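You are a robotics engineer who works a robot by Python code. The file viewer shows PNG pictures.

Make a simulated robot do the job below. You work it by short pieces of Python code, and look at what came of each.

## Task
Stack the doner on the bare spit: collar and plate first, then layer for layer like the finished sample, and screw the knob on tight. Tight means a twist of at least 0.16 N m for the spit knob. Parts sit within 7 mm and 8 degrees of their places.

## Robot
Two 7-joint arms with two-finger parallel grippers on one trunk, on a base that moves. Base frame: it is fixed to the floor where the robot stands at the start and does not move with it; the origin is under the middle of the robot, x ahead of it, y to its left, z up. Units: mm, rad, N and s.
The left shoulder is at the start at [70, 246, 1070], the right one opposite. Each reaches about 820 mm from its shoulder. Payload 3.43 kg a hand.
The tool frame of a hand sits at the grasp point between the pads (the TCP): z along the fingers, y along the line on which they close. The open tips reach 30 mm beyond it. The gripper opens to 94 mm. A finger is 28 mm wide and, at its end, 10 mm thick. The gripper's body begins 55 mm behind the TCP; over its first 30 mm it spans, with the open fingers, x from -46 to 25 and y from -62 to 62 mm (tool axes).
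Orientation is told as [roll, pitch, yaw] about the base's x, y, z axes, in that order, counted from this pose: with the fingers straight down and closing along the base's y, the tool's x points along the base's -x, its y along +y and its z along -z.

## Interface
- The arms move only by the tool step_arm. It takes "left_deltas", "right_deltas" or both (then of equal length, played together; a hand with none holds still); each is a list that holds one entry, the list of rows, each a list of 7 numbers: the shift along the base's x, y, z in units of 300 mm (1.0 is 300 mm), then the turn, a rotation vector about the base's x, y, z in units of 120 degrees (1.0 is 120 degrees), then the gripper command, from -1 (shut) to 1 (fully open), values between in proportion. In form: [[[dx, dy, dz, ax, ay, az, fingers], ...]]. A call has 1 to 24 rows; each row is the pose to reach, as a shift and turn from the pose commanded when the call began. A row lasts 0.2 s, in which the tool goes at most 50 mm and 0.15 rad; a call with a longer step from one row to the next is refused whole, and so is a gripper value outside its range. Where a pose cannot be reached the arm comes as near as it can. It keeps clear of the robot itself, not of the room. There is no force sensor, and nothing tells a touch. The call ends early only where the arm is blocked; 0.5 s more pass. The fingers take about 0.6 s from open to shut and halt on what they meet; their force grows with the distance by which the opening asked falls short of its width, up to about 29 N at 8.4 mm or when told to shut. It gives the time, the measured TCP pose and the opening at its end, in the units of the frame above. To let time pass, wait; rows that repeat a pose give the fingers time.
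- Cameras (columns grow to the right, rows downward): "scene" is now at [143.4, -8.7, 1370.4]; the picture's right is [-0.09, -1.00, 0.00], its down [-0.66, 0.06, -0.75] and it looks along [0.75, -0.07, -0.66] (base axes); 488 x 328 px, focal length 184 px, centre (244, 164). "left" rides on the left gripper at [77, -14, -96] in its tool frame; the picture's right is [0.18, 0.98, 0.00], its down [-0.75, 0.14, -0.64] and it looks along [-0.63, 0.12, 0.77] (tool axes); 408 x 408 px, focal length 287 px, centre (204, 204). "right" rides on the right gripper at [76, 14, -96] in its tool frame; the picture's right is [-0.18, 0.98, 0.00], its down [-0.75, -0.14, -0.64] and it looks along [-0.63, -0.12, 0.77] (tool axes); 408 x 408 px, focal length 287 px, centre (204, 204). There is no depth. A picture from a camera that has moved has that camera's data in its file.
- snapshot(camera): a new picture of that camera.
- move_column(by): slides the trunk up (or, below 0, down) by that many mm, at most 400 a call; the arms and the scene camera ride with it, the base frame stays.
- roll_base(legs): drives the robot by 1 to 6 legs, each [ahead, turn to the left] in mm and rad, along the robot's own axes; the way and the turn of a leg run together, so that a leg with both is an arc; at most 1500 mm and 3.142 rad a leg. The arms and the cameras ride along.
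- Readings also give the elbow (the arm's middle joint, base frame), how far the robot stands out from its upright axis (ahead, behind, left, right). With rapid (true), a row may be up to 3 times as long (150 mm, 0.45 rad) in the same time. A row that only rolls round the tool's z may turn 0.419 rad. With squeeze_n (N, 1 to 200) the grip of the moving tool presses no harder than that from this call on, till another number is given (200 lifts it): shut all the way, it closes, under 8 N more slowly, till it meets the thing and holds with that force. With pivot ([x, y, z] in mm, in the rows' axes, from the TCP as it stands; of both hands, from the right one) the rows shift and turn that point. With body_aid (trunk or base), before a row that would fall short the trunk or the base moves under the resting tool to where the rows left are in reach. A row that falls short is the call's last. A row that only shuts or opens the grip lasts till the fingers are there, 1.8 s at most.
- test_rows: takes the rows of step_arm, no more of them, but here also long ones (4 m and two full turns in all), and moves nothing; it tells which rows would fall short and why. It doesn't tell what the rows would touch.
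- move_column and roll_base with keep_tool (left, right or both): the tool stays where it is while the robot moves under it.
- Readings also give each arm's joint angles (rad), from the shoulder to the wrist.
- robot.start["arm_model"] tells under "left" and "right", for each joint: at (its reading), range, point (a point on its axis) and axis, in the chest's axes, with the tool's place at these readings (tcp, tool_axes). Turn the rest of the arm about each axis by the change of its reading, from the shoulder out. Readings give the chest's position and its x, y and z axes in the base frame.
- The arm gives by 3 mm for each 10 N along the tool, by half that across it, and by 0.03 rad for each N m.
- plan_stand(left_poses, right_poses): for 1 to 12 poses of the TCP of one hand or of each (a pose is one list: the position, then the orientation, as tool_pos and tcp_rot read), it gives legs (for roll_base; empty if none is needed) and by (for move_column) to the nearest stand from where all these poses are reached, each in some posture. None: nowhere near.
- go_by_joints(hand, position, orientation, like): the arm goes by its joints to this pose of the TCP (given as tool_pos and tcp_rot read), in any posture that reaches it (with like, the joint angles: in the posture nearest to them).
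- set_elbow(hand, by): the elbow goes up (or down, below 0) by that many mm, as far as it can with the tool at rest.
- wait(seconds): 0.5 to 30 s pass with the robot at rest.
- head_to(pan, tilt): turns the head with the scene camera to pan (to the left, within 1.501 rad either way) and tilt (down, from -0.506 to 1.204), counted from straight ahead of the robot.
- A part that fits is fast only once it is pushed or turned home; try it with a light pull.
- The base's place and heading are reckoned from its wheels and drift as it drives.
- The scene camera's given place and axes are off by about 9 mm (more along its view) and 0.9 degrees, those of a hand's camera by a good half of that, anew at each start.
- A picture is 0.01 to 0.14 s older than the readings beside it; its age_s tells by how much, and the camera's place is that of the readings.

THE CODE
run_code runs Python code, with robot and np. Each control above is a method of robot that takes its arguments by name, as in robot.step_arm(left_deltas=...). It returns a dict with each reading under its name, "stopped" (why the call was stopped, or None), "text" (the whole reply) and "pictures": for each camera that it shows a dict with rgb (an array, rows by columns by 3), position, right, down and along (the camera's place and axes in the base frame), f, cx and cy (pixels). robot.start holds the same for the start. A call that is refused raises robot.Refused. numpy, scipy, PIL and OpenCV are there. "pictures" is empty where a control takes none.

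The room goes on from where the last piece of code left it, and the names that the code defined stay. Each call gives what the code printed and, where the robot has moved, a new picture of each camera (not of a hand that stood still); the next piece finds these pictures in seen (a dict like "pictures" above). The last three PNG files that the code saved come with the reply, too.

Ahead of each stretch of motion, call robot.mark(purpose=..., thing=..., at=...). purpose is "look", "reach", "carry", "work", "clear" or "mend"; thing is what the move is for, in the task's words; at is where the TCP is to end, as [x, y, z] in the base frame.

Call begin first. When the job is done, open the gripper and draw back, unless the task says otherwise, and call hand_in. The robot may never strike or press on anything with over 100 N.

Request:
begin()

```text
The code runs in /workdir/runs/start0.
time_s: 0.0
left_tool_pos: [476.9, 198.4, 1102.7]
left_tcp_rot: [0.0, 0.001, 0.0]
left_opening: 94.0
left_joint angles: [2.831, 0.415, 0.511, 1.66, 0.003, -1.696, 1.026]
left_elbow: [179.3, 351.9, 1319.6]
right_tool_pos: [298.4, -198.2, 1102.7]
right_tcp_rot: [0.002, -0.001, -0.001]
right_opening: 93.9
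right_joint angles: [2.714, 1.073, 1.185, 2.258, 1.609, 2.176, -2.752]
right_elbow: [145.7, -488.7, 1213.5]
trunk travel left (down, up): [-650.0, 190.0]
robot x, y, heading: [0.5, -3.4, 0.0]
stands out: [536.0, 272.0, 425.0, 557.0]
chest position: [0.6, 0.0, 1070.5]
chest axes: [[1.0, 0.0, -0.0001], [0.0, 1.0, 0.0], [0.0001, 0.0, 1.0]]
head pan, tilt: [-0.093, 0.723]
at 0 s; pictures: scene, right, left
```

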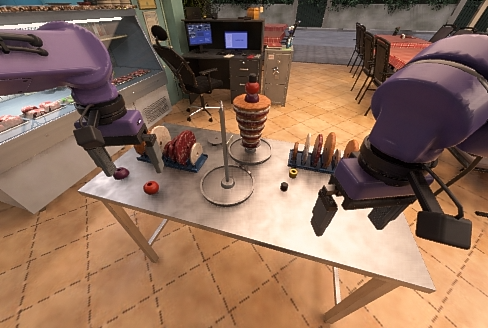

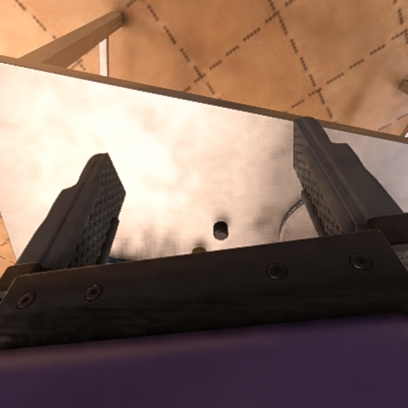

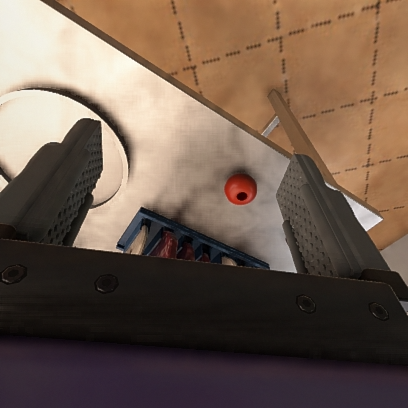

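```python
from PIL import Image
import json
print(robot.start.keys())
for k,v in robot.start.items():
    if k not in('pictures',): print(k, v)
for k,p in robot.start['pictures'].items():
    print(k,{a:b for a,b in p.items() if a!='rgb'})
def up(p,box=None,s=4,name='a.png'):
    im=Image.fromarray(np.asarray(p['rgb'] if isinstance(p,dict) else p).astype(np.uint8))
    if box: im=im.crop(box)
    im=im.resize((int(im.width*s),int(im.height*s)),Image.BICUBIC); im.save(name)
S0=robot.start['pictures']
up(S0['scene'],(90,60,390,230),5,'a.png')
```

```text
dict_keys(['stopped', 'text', 'time_s', 'left_tool_pos', 'left_tcp_rot', 'left_opening', 'left_joint angles', 'left_elbow', 'right_tool_pos', 'right_tcp_rot', 'right_opening', 'right_joint angles', 'right_elbow', 'trunk travel left (down, up)', 'robot x, y, heading', 'stands out', 'chest position', 'chest axes', 'head pan, tilt', 'pictures', 'arm_model'])
stopped None
text time_s: 0.0
left_tool_pos: [476.9, 198.4, 1102.7]
left_tcp_rot: [0.0, 0.001, 0.0]
left_opening: 94.0
left_joint angles: [2.831, 0.415, 0.511, 1.66, 0.003, -1.696, 1.026]
left_elbow: [179.3, 351.9, 1319.6]
right_tool_pos: [298.4, -198.2, 1102.7]
right_tcp_rot: [0.002, -0.001, -0.001]
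right_opening: 93.9
right_joint angles: [2.714, 1.073, 1.185, 2.258, 1.609, 2.176, -2.752]
right_elbow: [145.7, -488.7, 1213.5]
trunk travel left (down, up): [-650.0, 190.0]
robot x, y, heading: [0.5, -3.4, 0.0]
stands out: [536.0, 272.0, 425.0, 557.0]
chest position: [0.6, 0.0, 1070.5]
chest axes: [[1.0, 0.0, -0.0001], [0.0, 1.0, 0.0], [0.0001, 0.0, 1.0]]
head pan, tilt: [-0.093, 0.723]
time_s 0.0
left_tool_pos [476.9, 198.4, 1102.7]
left_tcp_rot [0.0, 0.001, 0.0]
left_opening 94.0
left_joint angles [2.831, 0.415, 0.511, 1.66, 0.003, -1.696, 1.026]
left_elbow [179.3, 351.9, 1319.6]
right_tool_pos [298.4, -198.2, 1102.7]
right_tcp_rot [0.002, -0.001, -0.001]
right_opening 93.9
right_joint angles [2.714, 1.073, 1.185, 2.258, 1.609, 2.176, -2.752]
right_elbow [145.7, -488.7, 1213.5]
trunk travel left (down, up) [-650.0, 190.0]
robot x, y, heading [0.5, -3.4, 0.0]
stands out [536.0, 272.0, 425.0, 557.0]
chest position [0.6, 0.0, 1070.5]
chest axes [[1.0, 0.0, -0.0001], [0.0, 1.0, 0.0], [0.0001, 0.0, 1.0]]
head pan, tilt [-0.093, 0.723]
arm_model {'left': {'at': [2.8304, 0.41452, 0.51138, 1.65911, 0.00332, -1.69611, 1.02556], 'range': [[-1.15192, 2.96706], [-0.40143, 2.56563], [-2.56563, 2.56563], [0.03491, 2.51327], [-2.86234, 2.86234], [-2.86234, 2.86234], [-3.00197, 3.00197]], 'point': [[69.9, 177.1, 0.1], [69.9, 246.3, 0.1], [94.2, 281.3, 75.7], [177.4, 349.7, 250.0], [280.3, 308.9, 258.8], [476.5, 199.3, 223.4], [476.5, 199.3, 168.4]], 'axis': [[0.0, -1.0, 0.0], [-0.952, 0.0, 0.3062], [-0.2802, -0.4028, -0.8713], [0.3583, 0.7982, -0.4843], [-0.8624, 0.4817, 0.156], [-0.7405, -0.4492, 0.4998], [-0.0006, 0.0001, 1.0]], 'slides': [False, False, False, False, False, False, False], 'tcp': [476.6, 199.3, 33.4], 'tool_axes': [[-1.0, -0.0002, -0.0005], [-0.0002, 1.0, -0.0001],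 [0.0006, -0.0001, -1.0]]}, 'right': {'at': [2.71364, 1.0739, 1.18595, 2.25828, 1.60902, 2.1773, -2.75169], 'range': [[-1.15192, 2.96706], [-0.40143, 2.56563], [-2.56563, 2.56563], [0.03491, 2.51327], [-2.86234, 2.86234], [-2.86234, 2.86234], [-3.00197, 3.00197]], 'point': [[69.9, -177.0, 0.1], [69.9, -246.2, 0.1], [87.1, -322.6, 37.8], [147.3, -487.6, 143.1], [207.4, -403.2, 183.0], [298.4, -198.7, 223.3], [298.4, -198.7, 168.3]], 'axis': [[0.0, -1.0, 0.0], [0.9098, 0.0, -0.415], [0.1978, -0.879, 0.4338], [-0.7063, 0.179, 0.6849], [0.3998, 0.8993, 0.1772], [-0.329, 0.801, -0.5002], [0.0001, 0.0, -1.0]], 'slides': [False, False, False, False, False, False, False], 'tcp': [298.4, -198.7, 33.3], 'tool_axes': [[-1.0, 0.0001, -0.0001], [0.0001, 1.0, 0.0], [0.0001, 0.0, -1.0]]}}
scene {'position': array([ 143.4,   -8.7, 1370.4]), 'right': array([-0.0925, -0.9957,  0.    ]), 'down': array([-0.6583,  0.0612, -0.7503]), 'along': array([ 0.7471, -0.0694, -0.6611]), 'f': 183.5, 'cx': 244.0, 'cy': 164.0, 'age_s': 0.044}
right {'position': array([ 222.4, -184.6, 1200. ]), 'right': array([1.842e-01, 9.829e-01, 9.000e-04]), 'down': array([ 0.7542, -0.1419,  0.641 ]), 'along': array([ 0.6303, -0.1174, -0.7675]), 'f': 286.7, 'cx': 204.0, 'cy': 204.0, 'age_s': 0.018}
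left {'position': array([ 400.5,  184.3, 1200.9]), 'right': array([-1.846e-01,  9.828e-01,  8.000e-04]), 'down': array([0.7534, 0.141 , 0.6423]), 'along': array([ 0.6312,  0.1192, -0.7665]), 'f': 286.7, 'cx': 204.0, 'cy': 204.0, 'age_s': 0.034}
at 0 s; pictures: a.png
```

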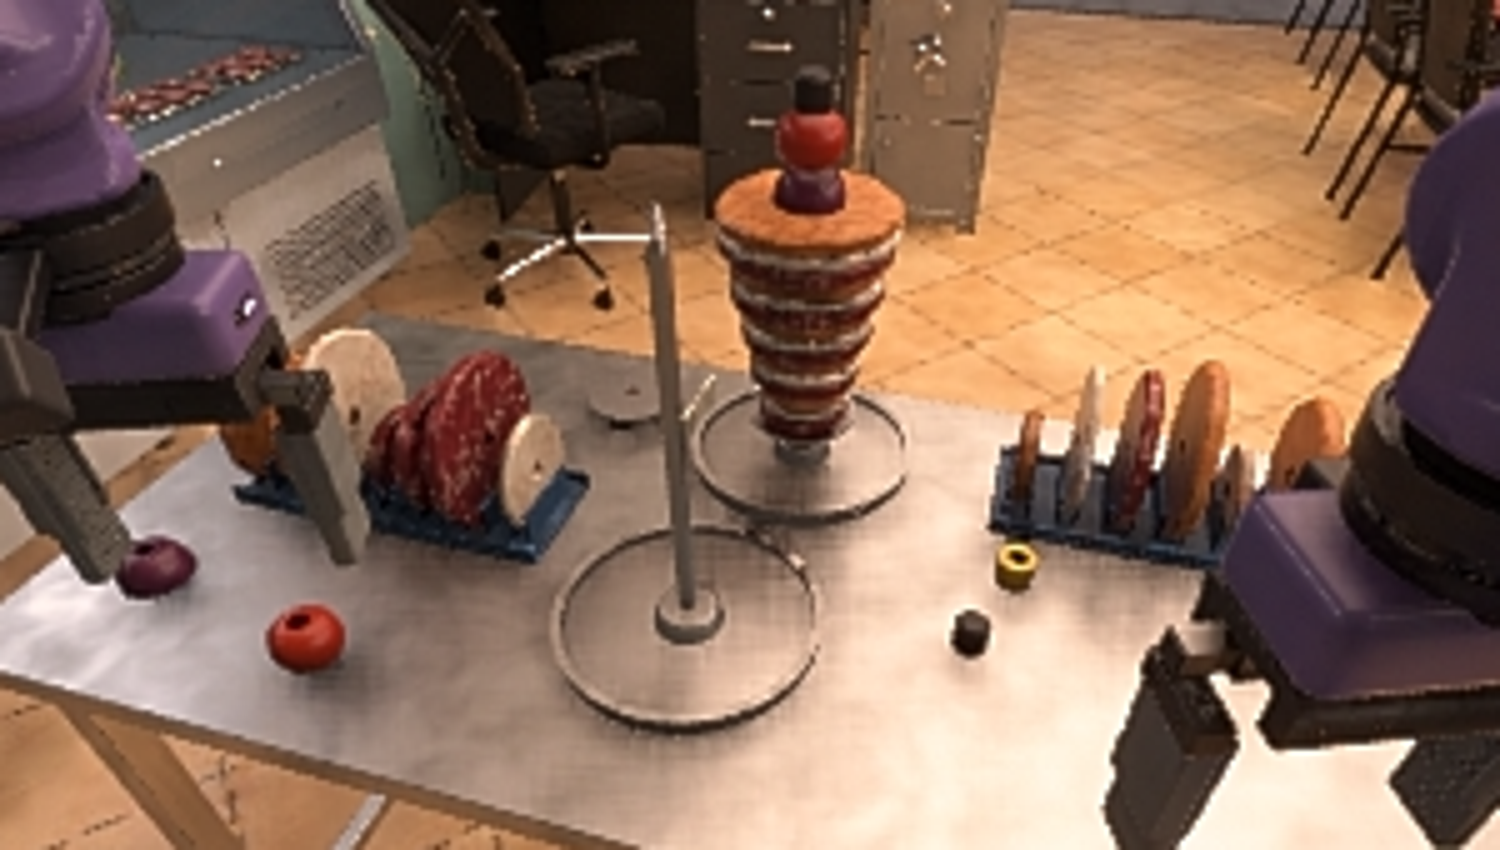

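```python
def avg(cam,n=6):
    ps=[robot.snapshot(camera=cam)['pictures'][cam] for i in range(n)]
    p=dict(ps[-1]); p['rgb']=np.mean([q['rgb'].astype(float) for q in ps],0)
    return p
A0=avg('scene',8)
up(A0,(215,65,290,175),10,'a.png')
up(A0,(105,110,235,205),10,'b.png')
up(A0,(270,115,380,200),10,'c.png')
```

```text
at 0 s; pictures: a.png, b.png, c.png
```

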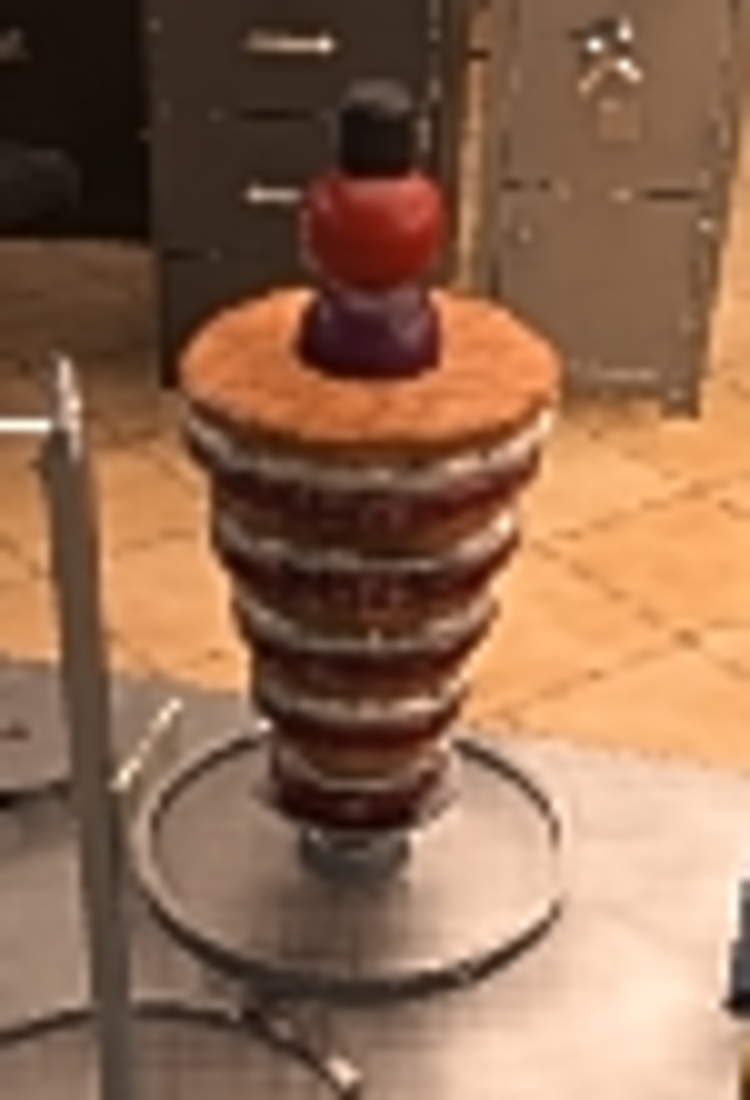

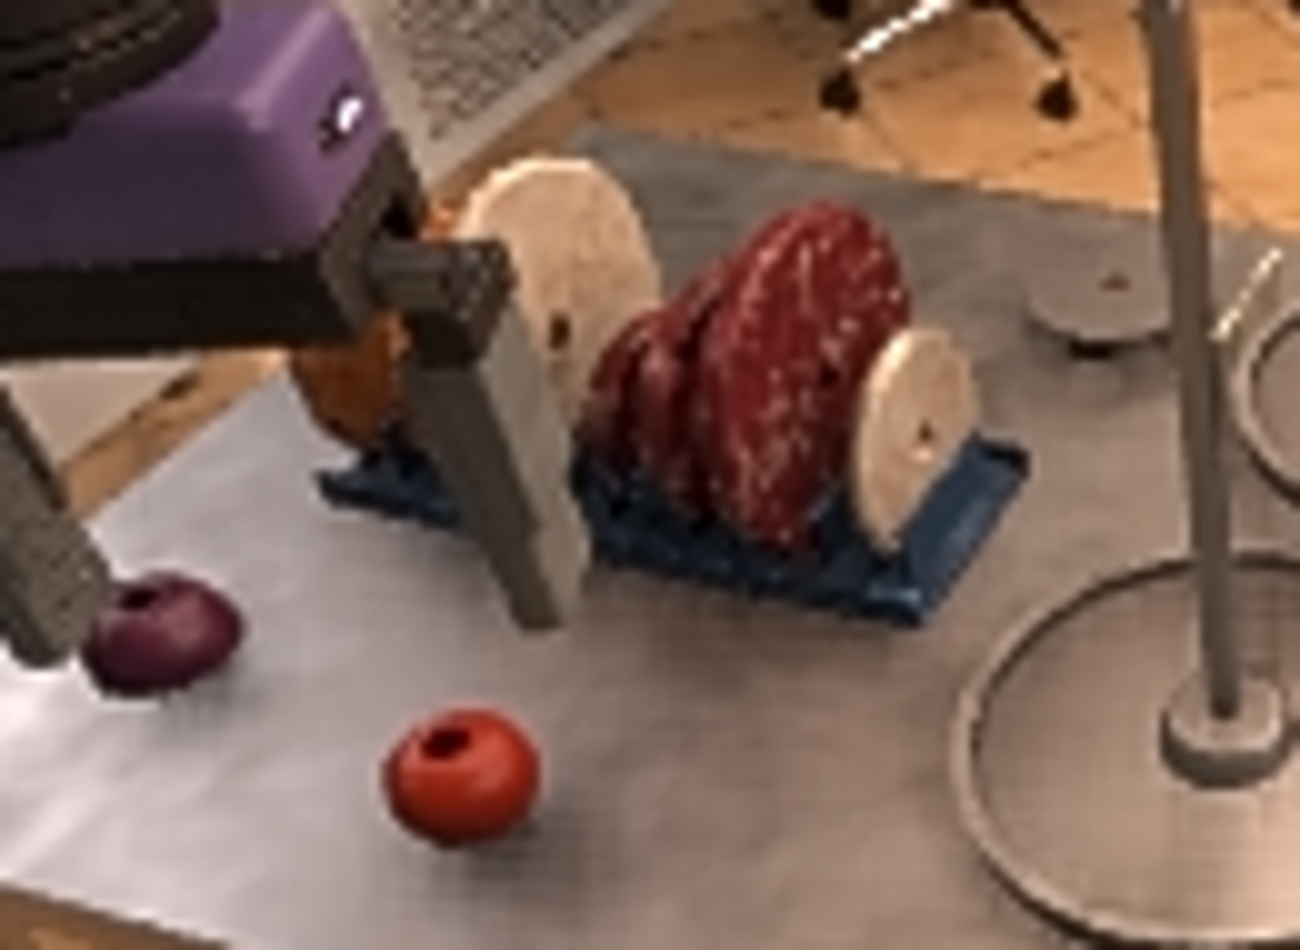

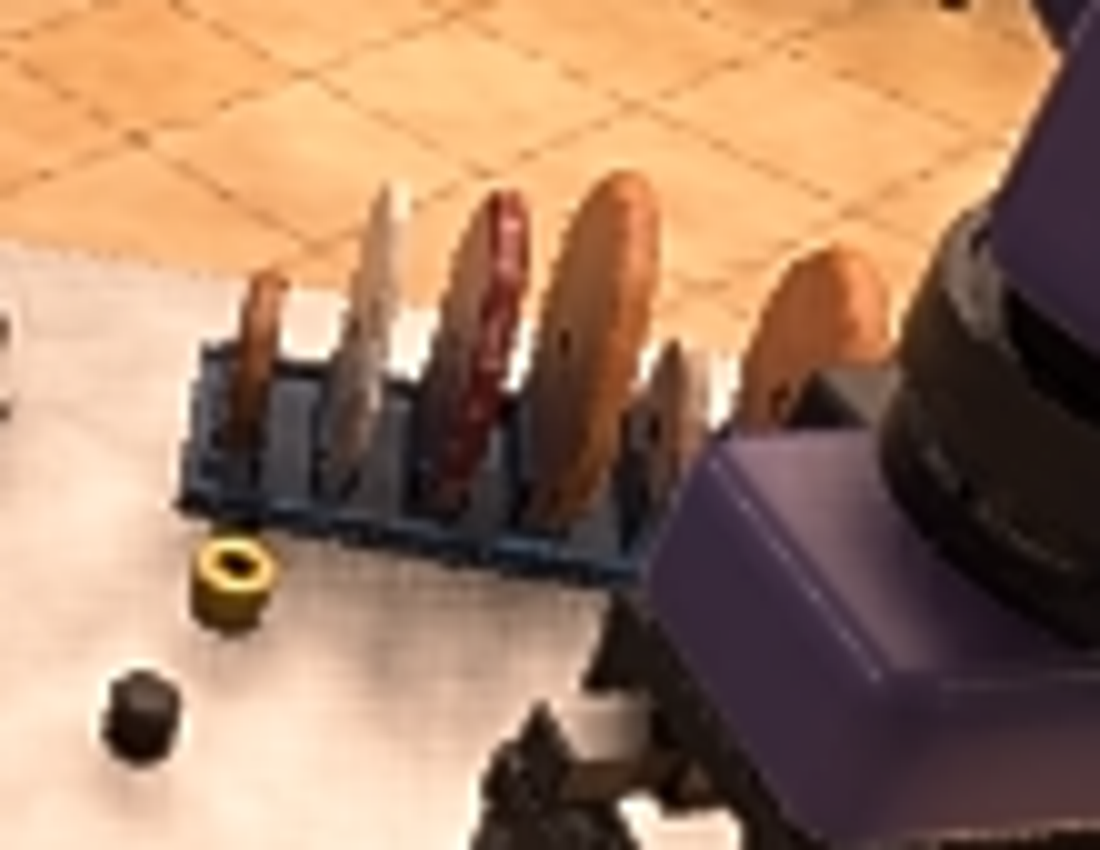

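```python
from scipy.spatial.transform import Rotation as Rot
np.set_printoptions(precision=1,suppress=True,linewidth=150)
def ray(p,u,v):
    d=np.array(p['along'])+np.array(p['right'])*(u-p['cx'])/p['f']+np.array(p['down'])*(v-p['cy'])/p['f']
    return np.array(p['position'],float),d/np.linalg.norm(d)
def onz(p,u,v,z):
    o,d=ray(p,u,v); return o+d*(z-o[2])/d[2]
def proj(p,X):
    d=np.asarray(X,float)-p['position']; z=d@p['along']
    return np.stack([p['cx']+p['f']*(d@p['right'])/z,p['cy']+p['f']*(d@p['down'])/z],-1)
def tri(*obs):
    A=np.zeros((3,3));b=np.zeros(3);rs=[ray(*o) for o in obs]
    for o,d in rs:
        M=np.eye(3)-np.outer(d,d);A+=M;b+=M@o
    X=np.linalg.solve(A,b)
    return X,[round(float(np.linalg.norm(np.cross(X-o,d))),1) for o,d in rs]
L0=avg('left',4);R0=avg('right',4)
print(tri((A0,105+46.2,110+77.7),(L0,240.5,189.5)))
print(tri((A0,270+14.2,115+71.8),(R0,221,230.5)))
up(L0,(0,60,408,300),3.5,'a.png'); up(R0,(150,170,330,270),6,'b.png')
```

```text
(array([645.2, 294.5, 844.6]), [9.4, 9.4])
(array([ 650.1, -228.5,  775.9]), [1.4, 1.4])
at 0 s; pictures: a.png, b.png
```

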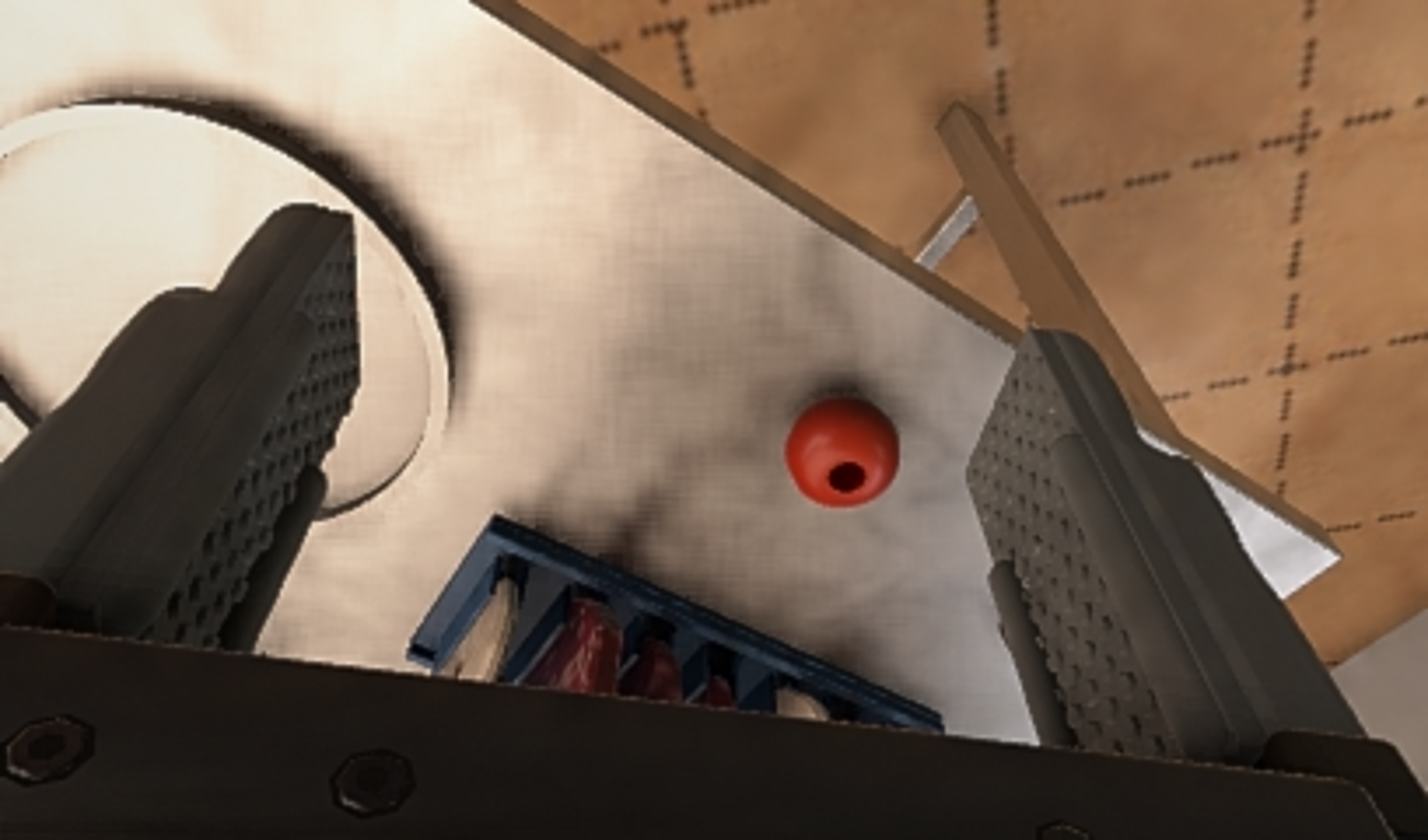

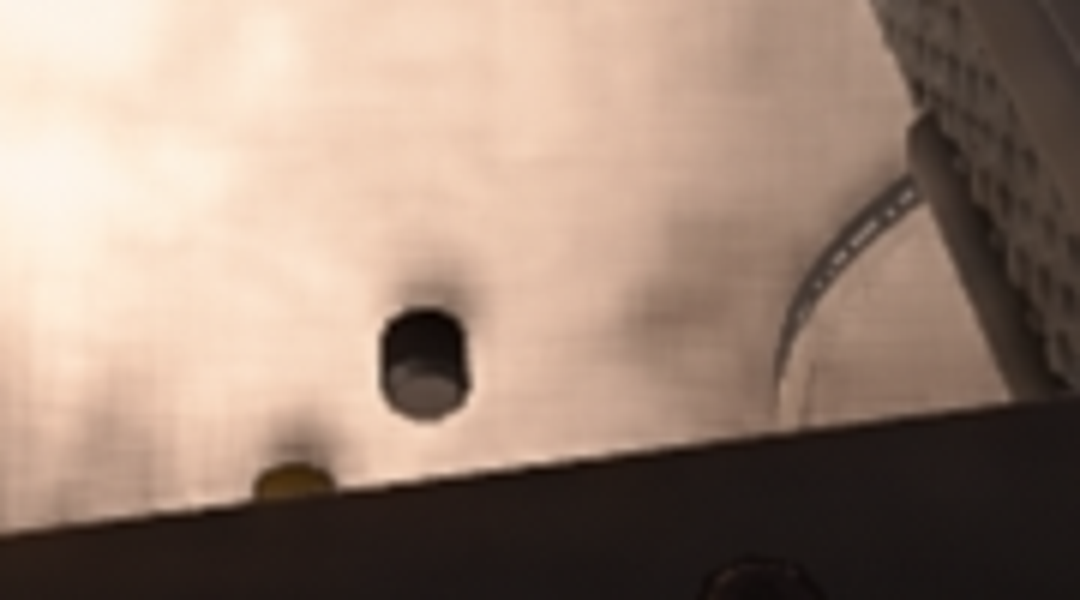

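```python
from PIL import ImageDraw
def ov(p,pts=(),lines=(),box=None,s=4,name='a.png',grid=0,gain=1.0,gamma=1.0):
    rgb=np.clip(np.asarray(p['rgb']).astype(float)*gain,0,255)
    rgb=255*(rgb/255)**gamma
    im=Image.fromarray(rgb.astype(np.uint8))
    if box is None: box=(0,0,im.width,im.height)
    box=tuple(int(b) for b in box)
    im=im.crop(box); im=im.resize((int(im.width*s),int(im.height*s)),Image.BICUBIC)
    d=ImageDraw.Draw(im)
    T=lambda uv:((uv[0]-box[0])*s,(uv[1]-box[1])*s)
    if grid:
        for u in range((box[0]//grid+1)*grid,box[2],grid):
            d.line([T((u,box[1])),(T((u,0))[0],8)],fill=(0,255,255)); d.text((T((u,0))[0]+2,8),str(u),fill=(0,255,255))
            for v in range((box[1]//grid+1)*grid,box[3],grid):
                x,y=T((u,v)); d.ellipse([x-1,y-1,x+1,y+1],fill=(0,255,255))
        for v in range((box[1]//grid+1)*grid,box[3],grid):
            d.text((2,T((0,v))[1]-5),str(v),fill=(0,255,255))
    for X in pts:
        x,y=T(proj(p,X)); d.line([x-4,y,x+4,y],fill=(0,255,0)); d.line([x,y-4,x,y+4],fill=(0,255,0))
    for Ln in lines:
        d.line([T(q) for q in proj(p,np.array(Ln))],fill=(0,255,0))
    if name: im.save(name)
    return im
pts=[]
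for t in (robot.start['left_tool_pos'],robot.start['right_tool_pos']):
    for sy in(-1,1):
        for sx in(-1,1):
            pts.append(np.array(t)+[14*sx,47*sy,-30])
ov(A0,pts[:4],box=(60,90,180,200),s=8,name='a.png',grid=10)
ov(A0,pts[4:],box=(300,160,420,250),s=8,name='b.png',grid=10)
ov(L0,pts[:4],s=3,name='c.png',grid=20)
for z in(760,800,840):
    print(z,[onz(A0,*uv,z) for uv in[(78,191),(435,292),(163,123),(227.5,185),(250,151)]])
    print('   L',onz(L0,383,219,z),onz(L0,136,60,z))
```

```text
760 [array([724.1, 656.2, 760. ]), array([ 242.2, -556.6,  760. ]), array([1300. ,  432.2,  760. ]), array([699.1,  13.5, 760. ]), array([ 937.3, -115.4,  760. ])]
   L [734.8 629.9 760. ] [520.5 109.5 760. ]
800 [array([686. , 612.6, 800. ]), array([ 235.7, -520.7,  800. ]), array([1224.2,  403.3,  800. ]), array([662.7,  12. , 800. ]), array([ 885.3, -108.4,  800. ])]
   L [704.5 589.5 800. ] [509.7 116.3 800. ]
840 [array([648., 569., 840.]), array([ 229.2, -484.8,  840. ]), array([1148.4,  374.4,  840. ]), array([626.3,  10.6, 840. ]), array([ 833.3, -101.4,  840. ])]
   L [674.2 549.  840. ] [498.8 123.1 840. ]
at 0 s; pictures: a.png, b.png, c.png
```

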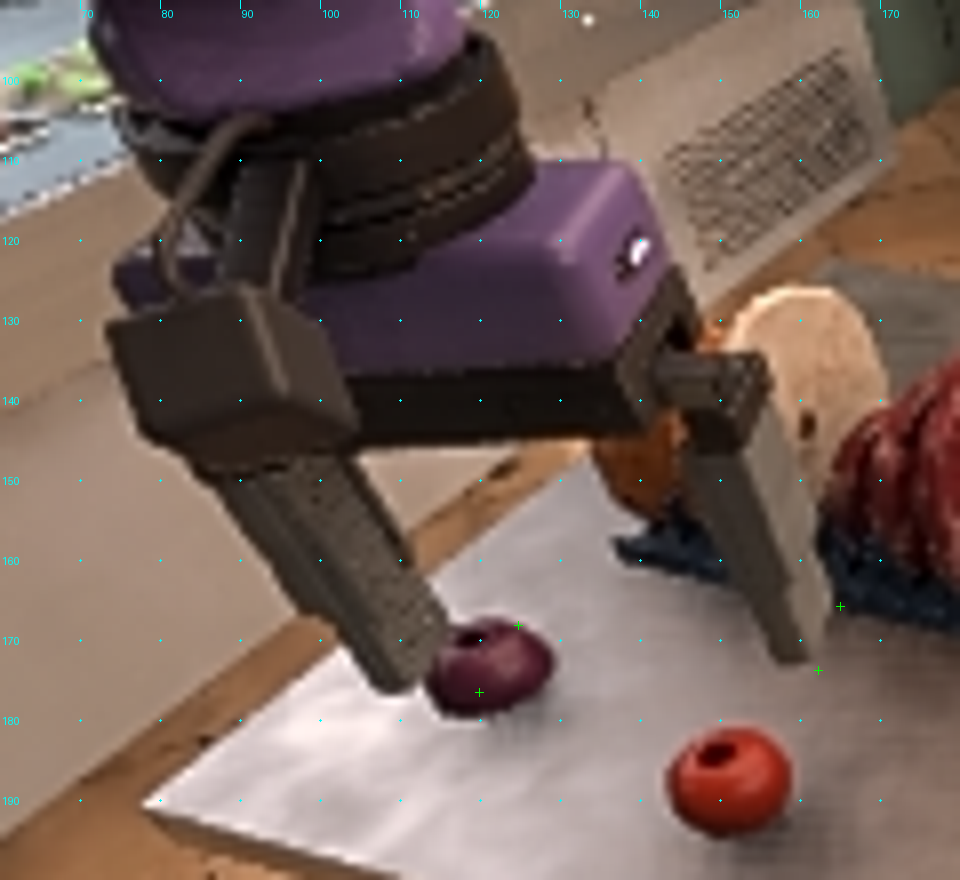

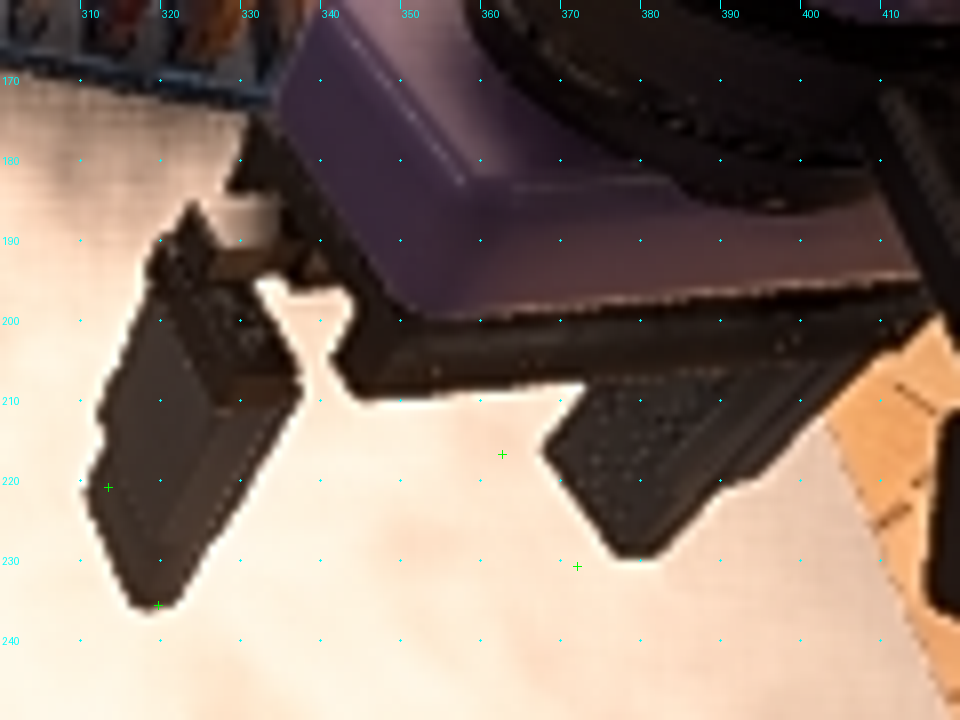

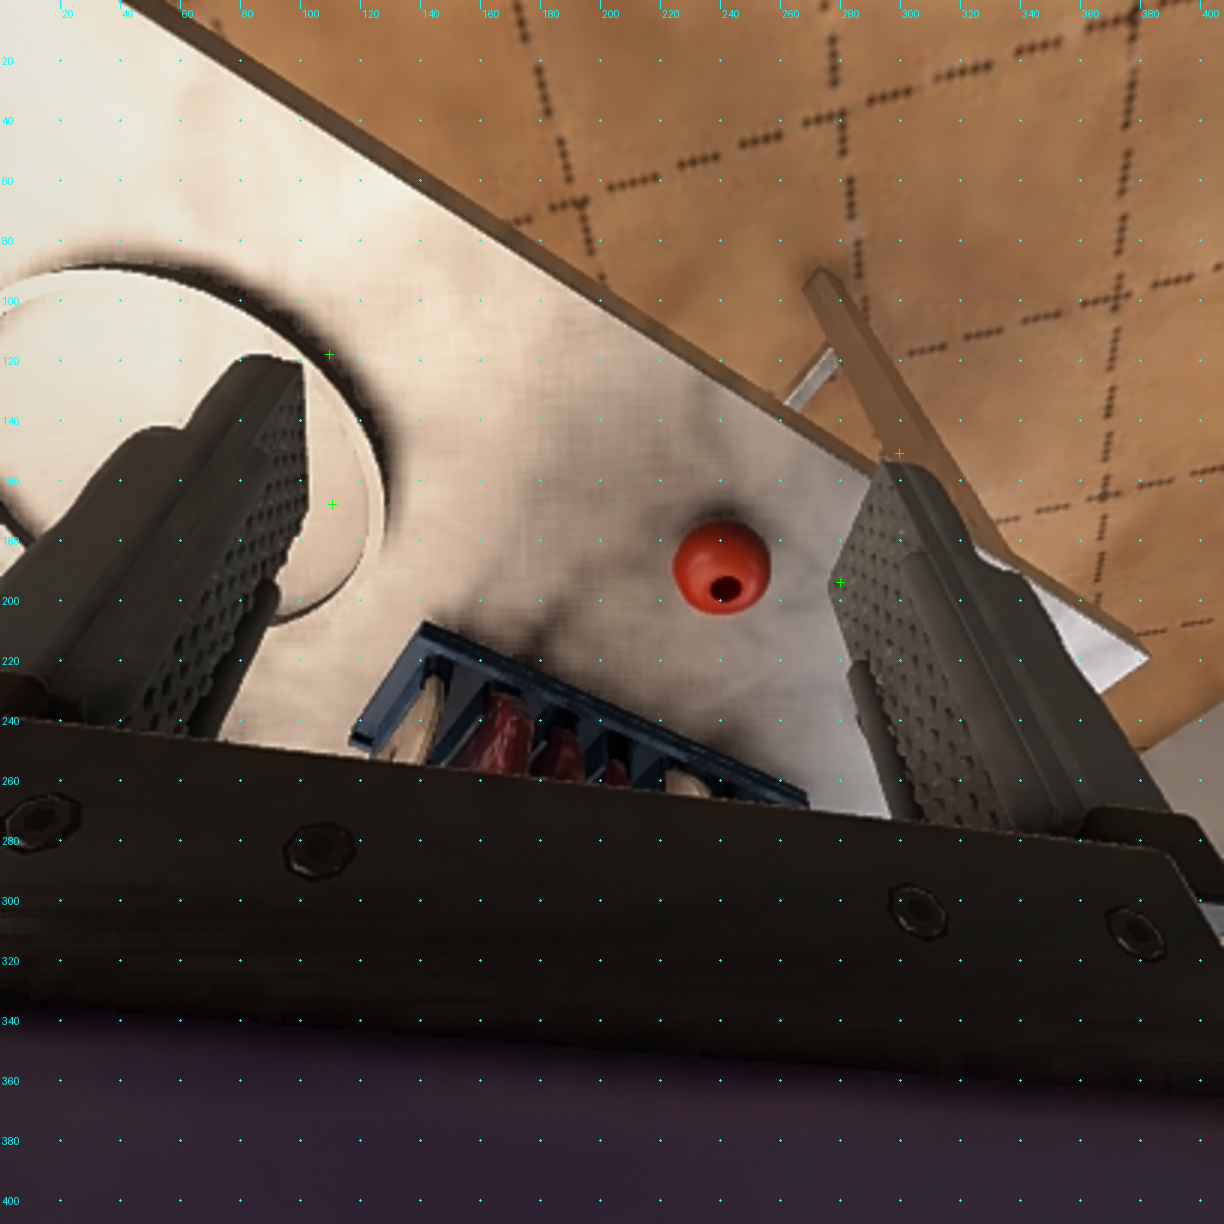

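```python
ov(A0,box=(0,150,244,328),s=6,name='a.png',grid=10)
ov(A0,box=(244,150,488,328),s=6,name='b.png',grid=10)
ov(R0,box=(0,0,408,280),s=3.6,name='c.png',grid=20)
```

```text
at 0 s; pictures: a.png, b.png, c.png
```

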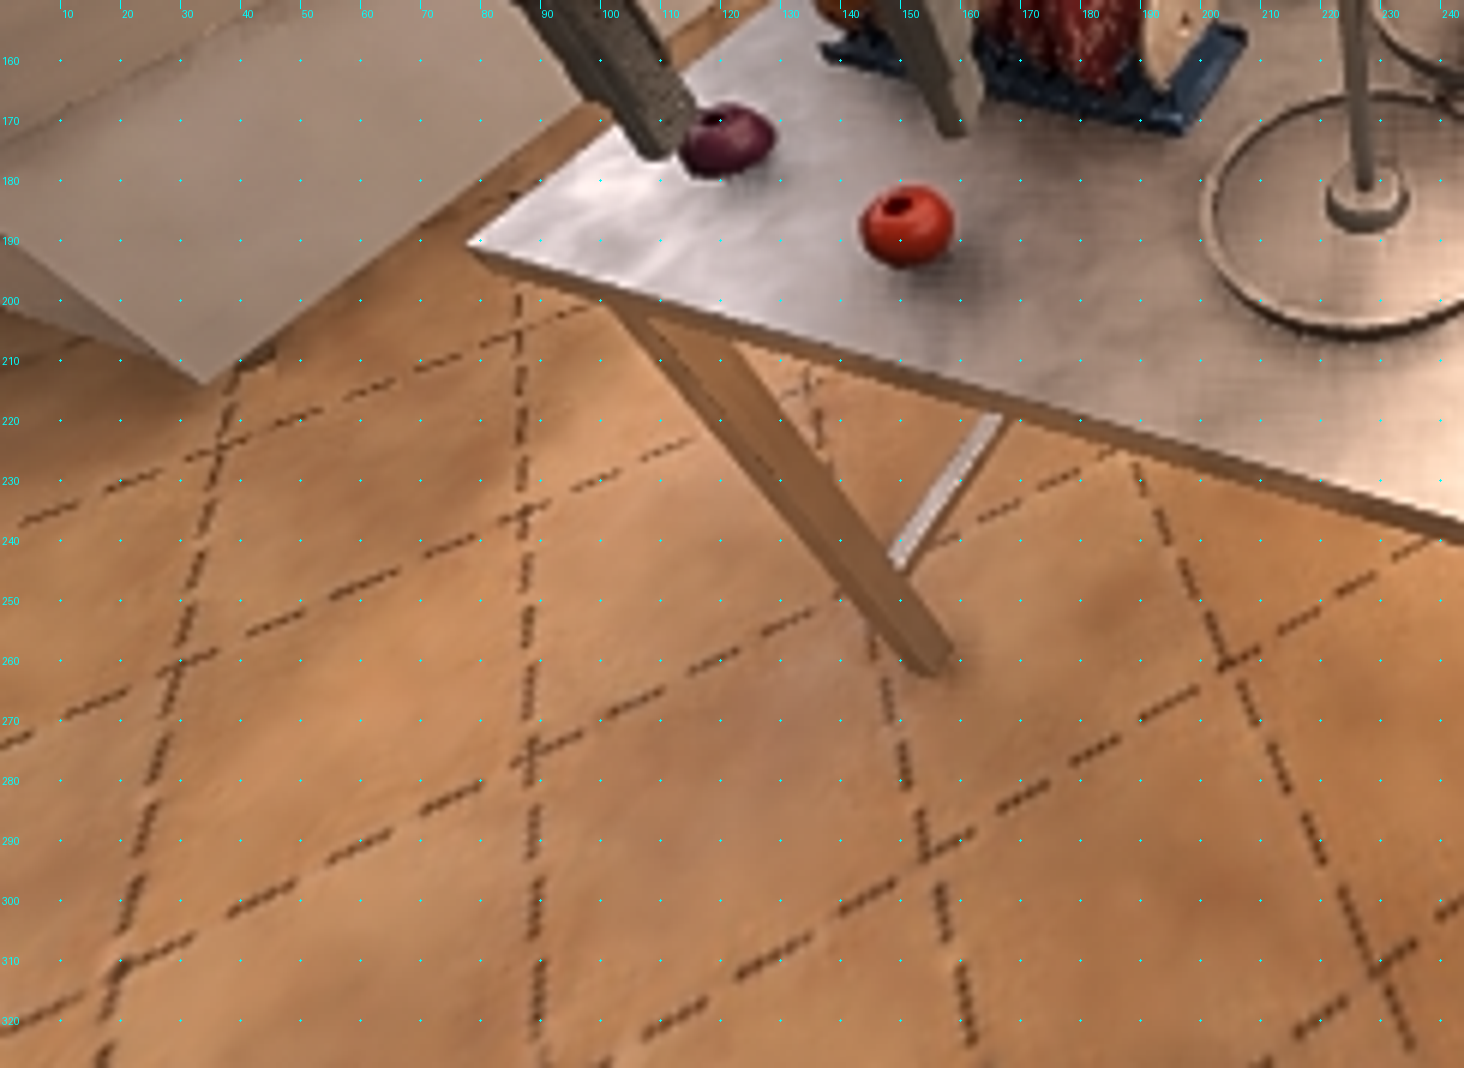

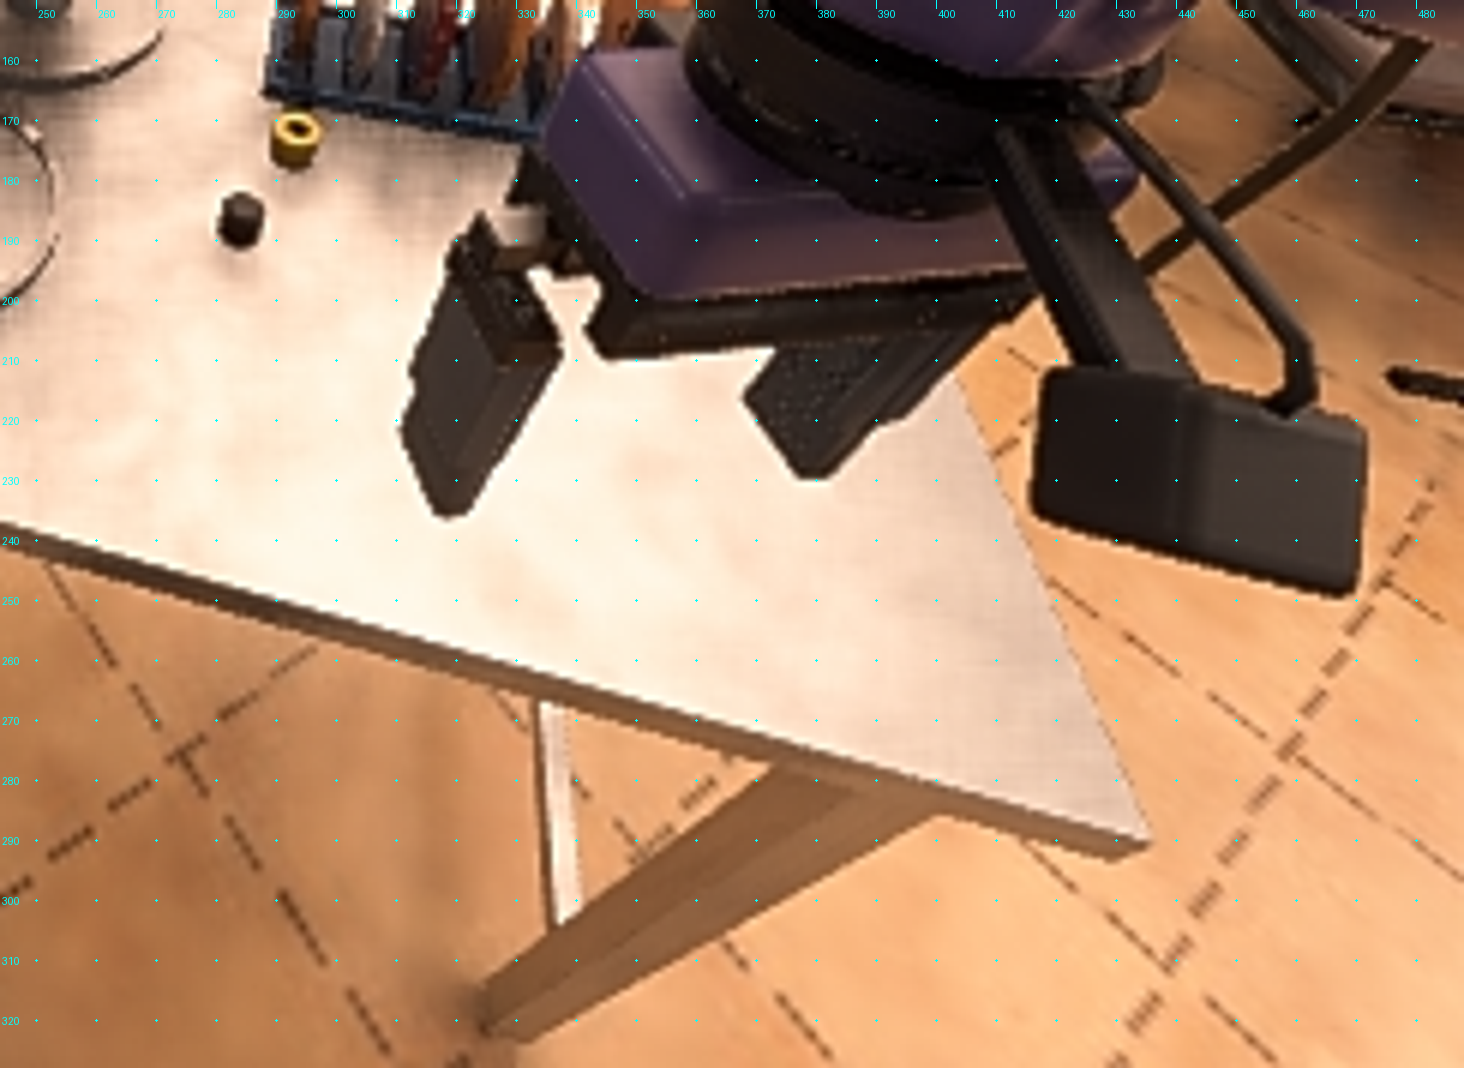

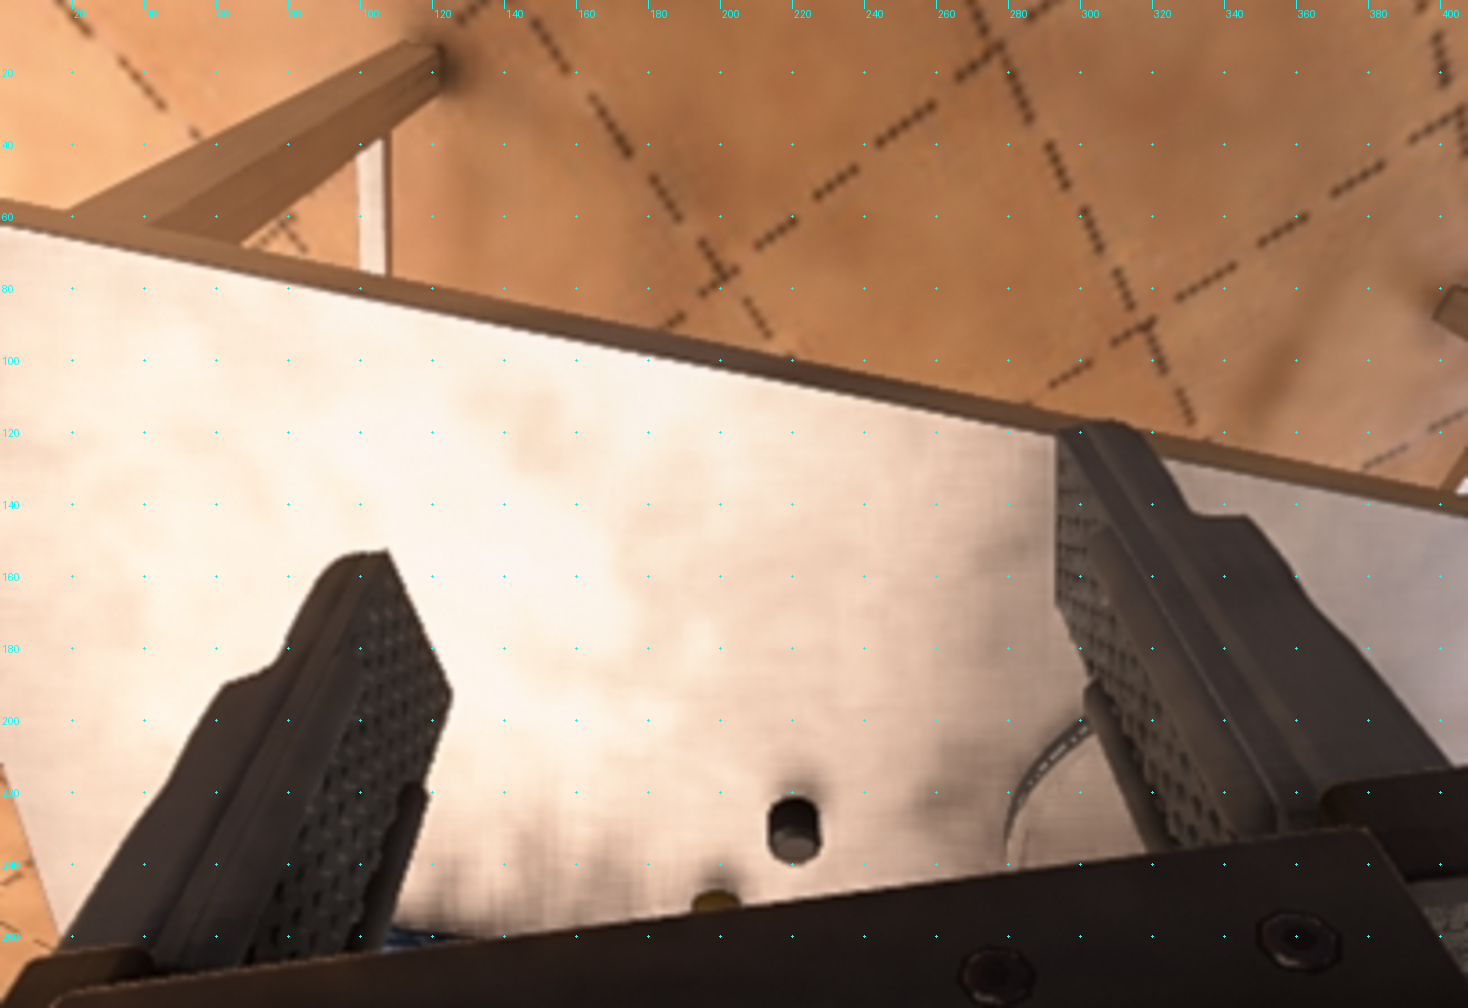

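```python
from scipy.optimize import least_squares
def corr(p,e):
    # e: shift(3) and rotation(3) in camera axes
    B=np.stack([p['right'],p['down'],p['along']],1).astype(float)
    U,_,Vt=np.linalg.svd(B);B=U@Vt
    q=dict(p); q['position']=np.array(p['position'])+B@e[:3]
    B2=B@Rot.from_rotvec(e[3:6]).as_matrix()
    q['right'],q['down'],q['along']=B2.T
    return q
fl={'s':[(36.3,224.5),(86.3,205.3),(29.8,261),(87,235.3),(135,214),(19.8,311.3),(88.2,275.7),(154.5,292.3),(204.5,260.7),(229.7,311.7),(274,275.7),(458.8,275.2),(438.5,311.5),(474.5,247)],
'l':[(193.5,67.5),(280,38),(377.5,7),(372,98.5),(367.5,165)],
'r':[(200.7,77),(276,14),(318,90.3),(405,31.5),(78,61)]}
P0={'s':A0,'l':L0,'r':R0}
F={k:np.array([onz(P0[k],*uv,0)[:2] for uv in v]) for k,v in fl.items()}
o=F['s'][6]; e1=(F['s'][8]-F['s'][7]); pitch=np.linalg.norm(e1); ang=np.arctan2(e1[1],e1[0]); print(pitch,ang)
def lat(o,pitch,ang): return pitch*np.array([[np.cos(ang),np.sin(ang)],[-np.sin(ang),np.cos(ang)]])
o=F['s'][7]
IJ={k:(F[k]-o)@np.linalg.inv(lat(o,pitch,ang)) for k in F}
print(IJ)
IJ={k:np.round(v) for k,v in IJ.items()}
tl=np.array(robot.start['left_tool_pos']);tr=np.array(robot.start['right_tool_pos'])
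def res(x,show=False):
    C={k:corr(P0[k],x[6*i:6*i+6]) for i,k in enumerate('slr')}
    r=[]
    for i,k in enumerate('slr'):
        sp=[9,9,14] if k=='s' else [5,5,7]; sr=0.016 if k=='s' else 0.009
        r+=list(x[6*i:6*i+3]/sp)+list(x[6*i+3:6*i+6]/sr)
    for k in 'slr':
        W=x[18:20]+IJ[k]@lat(0,x[20],x[21]); W=np.c_[W,np.zeros(len(W))]
        r+=list((proj(C[k],W)-fl[k]).ravel()/0.6)
    w,g,h=x[22:25]
    tip=lambda t,sx,sy:t+[sx*w,sy*g,-h]
    r+=[(w-13)/1.5,(g-47)/1.5,(h-30)/1.5]
    obs=[('l',tl,-1,-1,(100.7,121)),('l',tl,1,-1,(102.5,166)),('l',tl,-1,1,(295.5,154)),('l',tl,1,1,(276,198)),
         ('r',tr,-1,-1,(107.5,152.7)),('r',tr,1,-1,(125.7,193.5)),('r',tr,-1,1,(293.7,119.5)),('r',tr,1,1,(293.5,167.5)),
         ('s',tl,-1,1,(111.5,176.2)),('s',tl,1,1,(116.3,168.5)),('s',tr,-1,-1,(377,229.5)),('s',tr,1,-1,(367.8,216.3)),('s',tl,-1,-1,(157.3,172.5))]
    for k,t,sx,sy,uv in obs: r+=list((proj(C[k],tip(t,sx,sy))-uv)/(1.0 if k=='s' else 1.5))
    zt=x[25]; c1=np.r_[x[26:28],zt]; c2=np.r_[x[28:30],zt]
    r+=list((proj(C['s'],c1)-(77.7,190.5))/.6)+list((proj(C['l'],c1)-(383,219))/.6)+list((proj(C['s'],c2)-(435.6,290.2))/.6)
    for k,uv in[('r',(0,63)),('r',(200,103.5)),('r',(408,144.5)),('l',(42,0)),('l',(200,101)),('s',(244,236.7))]:
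        a,b=proj(C[k],np.array([c1*.6+c2*.4,c1*.4+c2*.6])); n=np.array([b[1]-a[1],a[0]-b[0]]); n/=np.linalg.norm(n); r.append(n@(uv-a)/.7)
    for X,ob in[(x[30:33],[('s',(151.2,187.7)),('l',(240.7,189))]),(x[33:36],[('s',(284.1,186.7)),('r',(220.7,230.5))]),(x[36:39],[('s',(196.7,170.5)),('l',(141.5,208.5))])]:
        for k,uv in ob: r+=list((proj(C[k],X)-uv)/.7)
    return np.array(r)
x0=np.r_[np.zeros(18),o,pitch,ang,13,47,30,780,700,600,240,-530,650,300,810,650,-228,790,750,130,790]
so=least_squares(res,x0,x_scale='jac'); x=so.x
np.set_printoptions(precision=3)
print(x[:18].reshape(3,6),x[18:]); print(np.round(res(x),1))
cov=np.linalg.inv(so.jac.T@so.jac); print(np.sqrt(np.diag(cov)))
np.set_printoptions(precision=1)
```

```text
341.2244616561215 -1.07851941491308
{'s': array([[-2.,  3.],
       [-1.,  3.],
       [-2.,  2.],
       [-1.,  2.],
       [ 0.,  2.],
       [-2.,  1.],
       [-1.,  1.],
       [ 0.,  0.],
       [ 1.,  0.],
       [ 1., -1.],
       [ 2., -1.],
       [ 5., -3.],
       [ 4., -3.],
       [ 6., -3.]]), 'l': array([[ 1.1,  0. ],
       [ 0.1,  0. ],
       [-0.9,  0.1],
       [-0.9,  1. ],
       [-0.9,  2. ]]), 'r': array([[ 2.1, -1. ],
       [ 1.1, -1. ],
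       [ 1.1, -0. ],
       [ 0.1,  0. ],
       [ 3. , -2. ]])}
[[ 1.338  5.466 16.73   0.003  0.008  0.007]
 [ 1.84   1.086 -1.451  0.01   0.009  0.001]
 [ 0.996  1.24  -6.62  -0.     0.003  0.001]] [ 539.657  508.701  339.616   -1.085   13.555   48.367   29.84   777.313  714.274  617.867  246.066 -537.03   680.256  309.006  797.972  631.018
 -223.572  796.401  765.305  139.46   789.938]
[ 0.1  0.6  1.2  0.2  0.5  0.4  0.4  0.2 -0.2  1.2  0.9  0.1  0.2  0.2 -0.9 -0.   0.4  0.2  1.1 -0.5  0.4 -0.4 -0.2 -0.4  0.7 -0.3 -0.6  0.3 -0.5
  0.9  0.5  0.1  0.1  0.5  0.5 -0.1 -0.7 -0.2 -0.5 -0.2 -0.4  0.3  0.3 -0.2 -0.3 -0.1 -1.4 -0.3  0.2  0.4  1.2 -2.2 -0.2  1.6 -0.1  1.3  1.4 -0.7
  1.  -0.8 -1.3  0.3 -0.8 -0.   0.1  1.2  0.4  0.9 -0.1  0.4 -0.3  0.4  1.8 -0.6  0.   0.2 -1.9 -0.5  0.2 -0.3 -0.3  0.5  0.6  0.1 -0.4 -0.1 -0.3
  0.3 -1.   0.5  0.7 -0.3 -0.3 -0.   0.2 -0.5  0.  -0.1 -0.2  0.1 -0.3 -0.   0.6 -0.3  0.1 -0.5  0.1  0.2 -0.2  0.1 -0.1 -0.   0.1 -0.   0.  -0.4
  1.4 -0.3  0.6]
[ 1.541  2.027  1.746  0.004  0.002  0.002  0.616  1.122  2.378  0.004  0.003  0.002  0.615  1.17   2.428  0.004  0.003  0.003  4.574  2.811  0.64
  0.003  0.342  0.715  1.416  9.463  7.029  9.868  2.268  8.007  8.604  4.286 11.769 10.132  2.409 10.664  8.508  1.734  9.372]
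at 0 s; pictures: none, as the robot has not moved
```

```python
E={'scene':x[0:6].copy(),'left':x[6:12].copy(),'right':x[12:18].copy()}
C0=corr(A0,E['scene']); zt=778
c1=x[26:28];c2=x[28:30]; tt=(c1-c2)/np.linalg.norm(c1-c2); nn=np.array([tt[1],-tt[0]]); print(np.degrees(np.arctan2(nn[1],nn[0])),c1@nn,c1@tt,c2@tt)
def T(X): return np.array([X[:2]@nn,X[:2]@tt,X[2]])
for nm,uv,h in[('spit hub',(227.7,182),25),('sample hub',(250.5,149.5),20),('plate',(215.8,140),20),('collar',(293.4,171.5),25),('knob',(284.1,186.7),15),('tomato',(151.2,187.7),22),('onion',(121,173.5),20),
  ('Lrack fr',(196.7,170.5),15),('Lrack br',(207.8,155),15),('Lrack fl',(136.8,157.8),15),('Rrack fl',(287.8,164.5),15),('Rrack bl',(290,149.3),15),('Rrack f',(334,172),15),('table bl',(163,122.7),0),('legL',(155,263),-778),('legR',(324,321),-778)]:
    X=onz(C0,*uv,zt+h); print(nm,X,T(X))
def height(p,xy,u,v):
    o,d=ray(p,u,v); s=(xy-o[:2])@d[:2]/(d[:2]@d[:2]); return o+s*d
sp=onz(C0,227.7,182,zt+25); print('tip',height(C0,sp[:2],221.5,100.5))
sm=onz(C0,250.5,149.5,zt+20); print('sample top',height(C0,sm[:2],252.7,74.5), height(C0,sm[:2],252,101))
print('tray',onz(C0,200.5,185,zt+12),onz(C0,254,185,zt+12))
```

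```text
-22.068163379420305 429.80587578386485 840.9593975331347 -405.2367246222898
spit hub [674.6   2.4 803. ] [624.3 255.7 803. ]
sample hub [ 892.5 -120.5  798. ] [872.4 223.6 798. ]
plate [997.   55.4 798. ] [903.1 425.9 798. ]
collar [ 707.8 -285.1  803. ] [763.1   1.7 803. ]
knob [ 634.3 -225.   793. ] [672.4  29.8 793. ]
tomato [677.6 308.1 800. ] [512.2 540.1 800. ]
onion [777.5 462.5 798. ] [546.8 720.7 798. ]
Lrack fr [768.5 137.9 793. ] [660.4 416.5 793. ]
Lrack br [875.9  93.5 793. ] [776.6 415.8 793. ]
Lrack fl [889.1 434.1 793. ] [660.9 736.3 793. ]
Rrack fl [ 766.4 -278.5  793. ] [814.9  29.8 793. ]
Rrack bl [ 880.1 -322.9  793. ] [937.   31.5 793. ]
Rrack f [ 696.3 -468.   793. ] [ 821.1 -172.1  793. ]
table bl [1261.6  397.6  778. ] [1019.8  842.4  778. ]
legL [717.9 551.    0. ] [458.3 780.4   0. ]
legR [ 300.7 -482.5    0. ] [ 459.9 -334.2    0. ]
tip [ 674.6    0.3 1144.4]
sample top [ 892.5 -120.6 1151.9] [ 892.5 -120.9 1049.1]
tray [681.4 115.2 790. ] [ 658.8 -104.9  790. ]
at 0 s; pictures: none, as the robot has not moved
```

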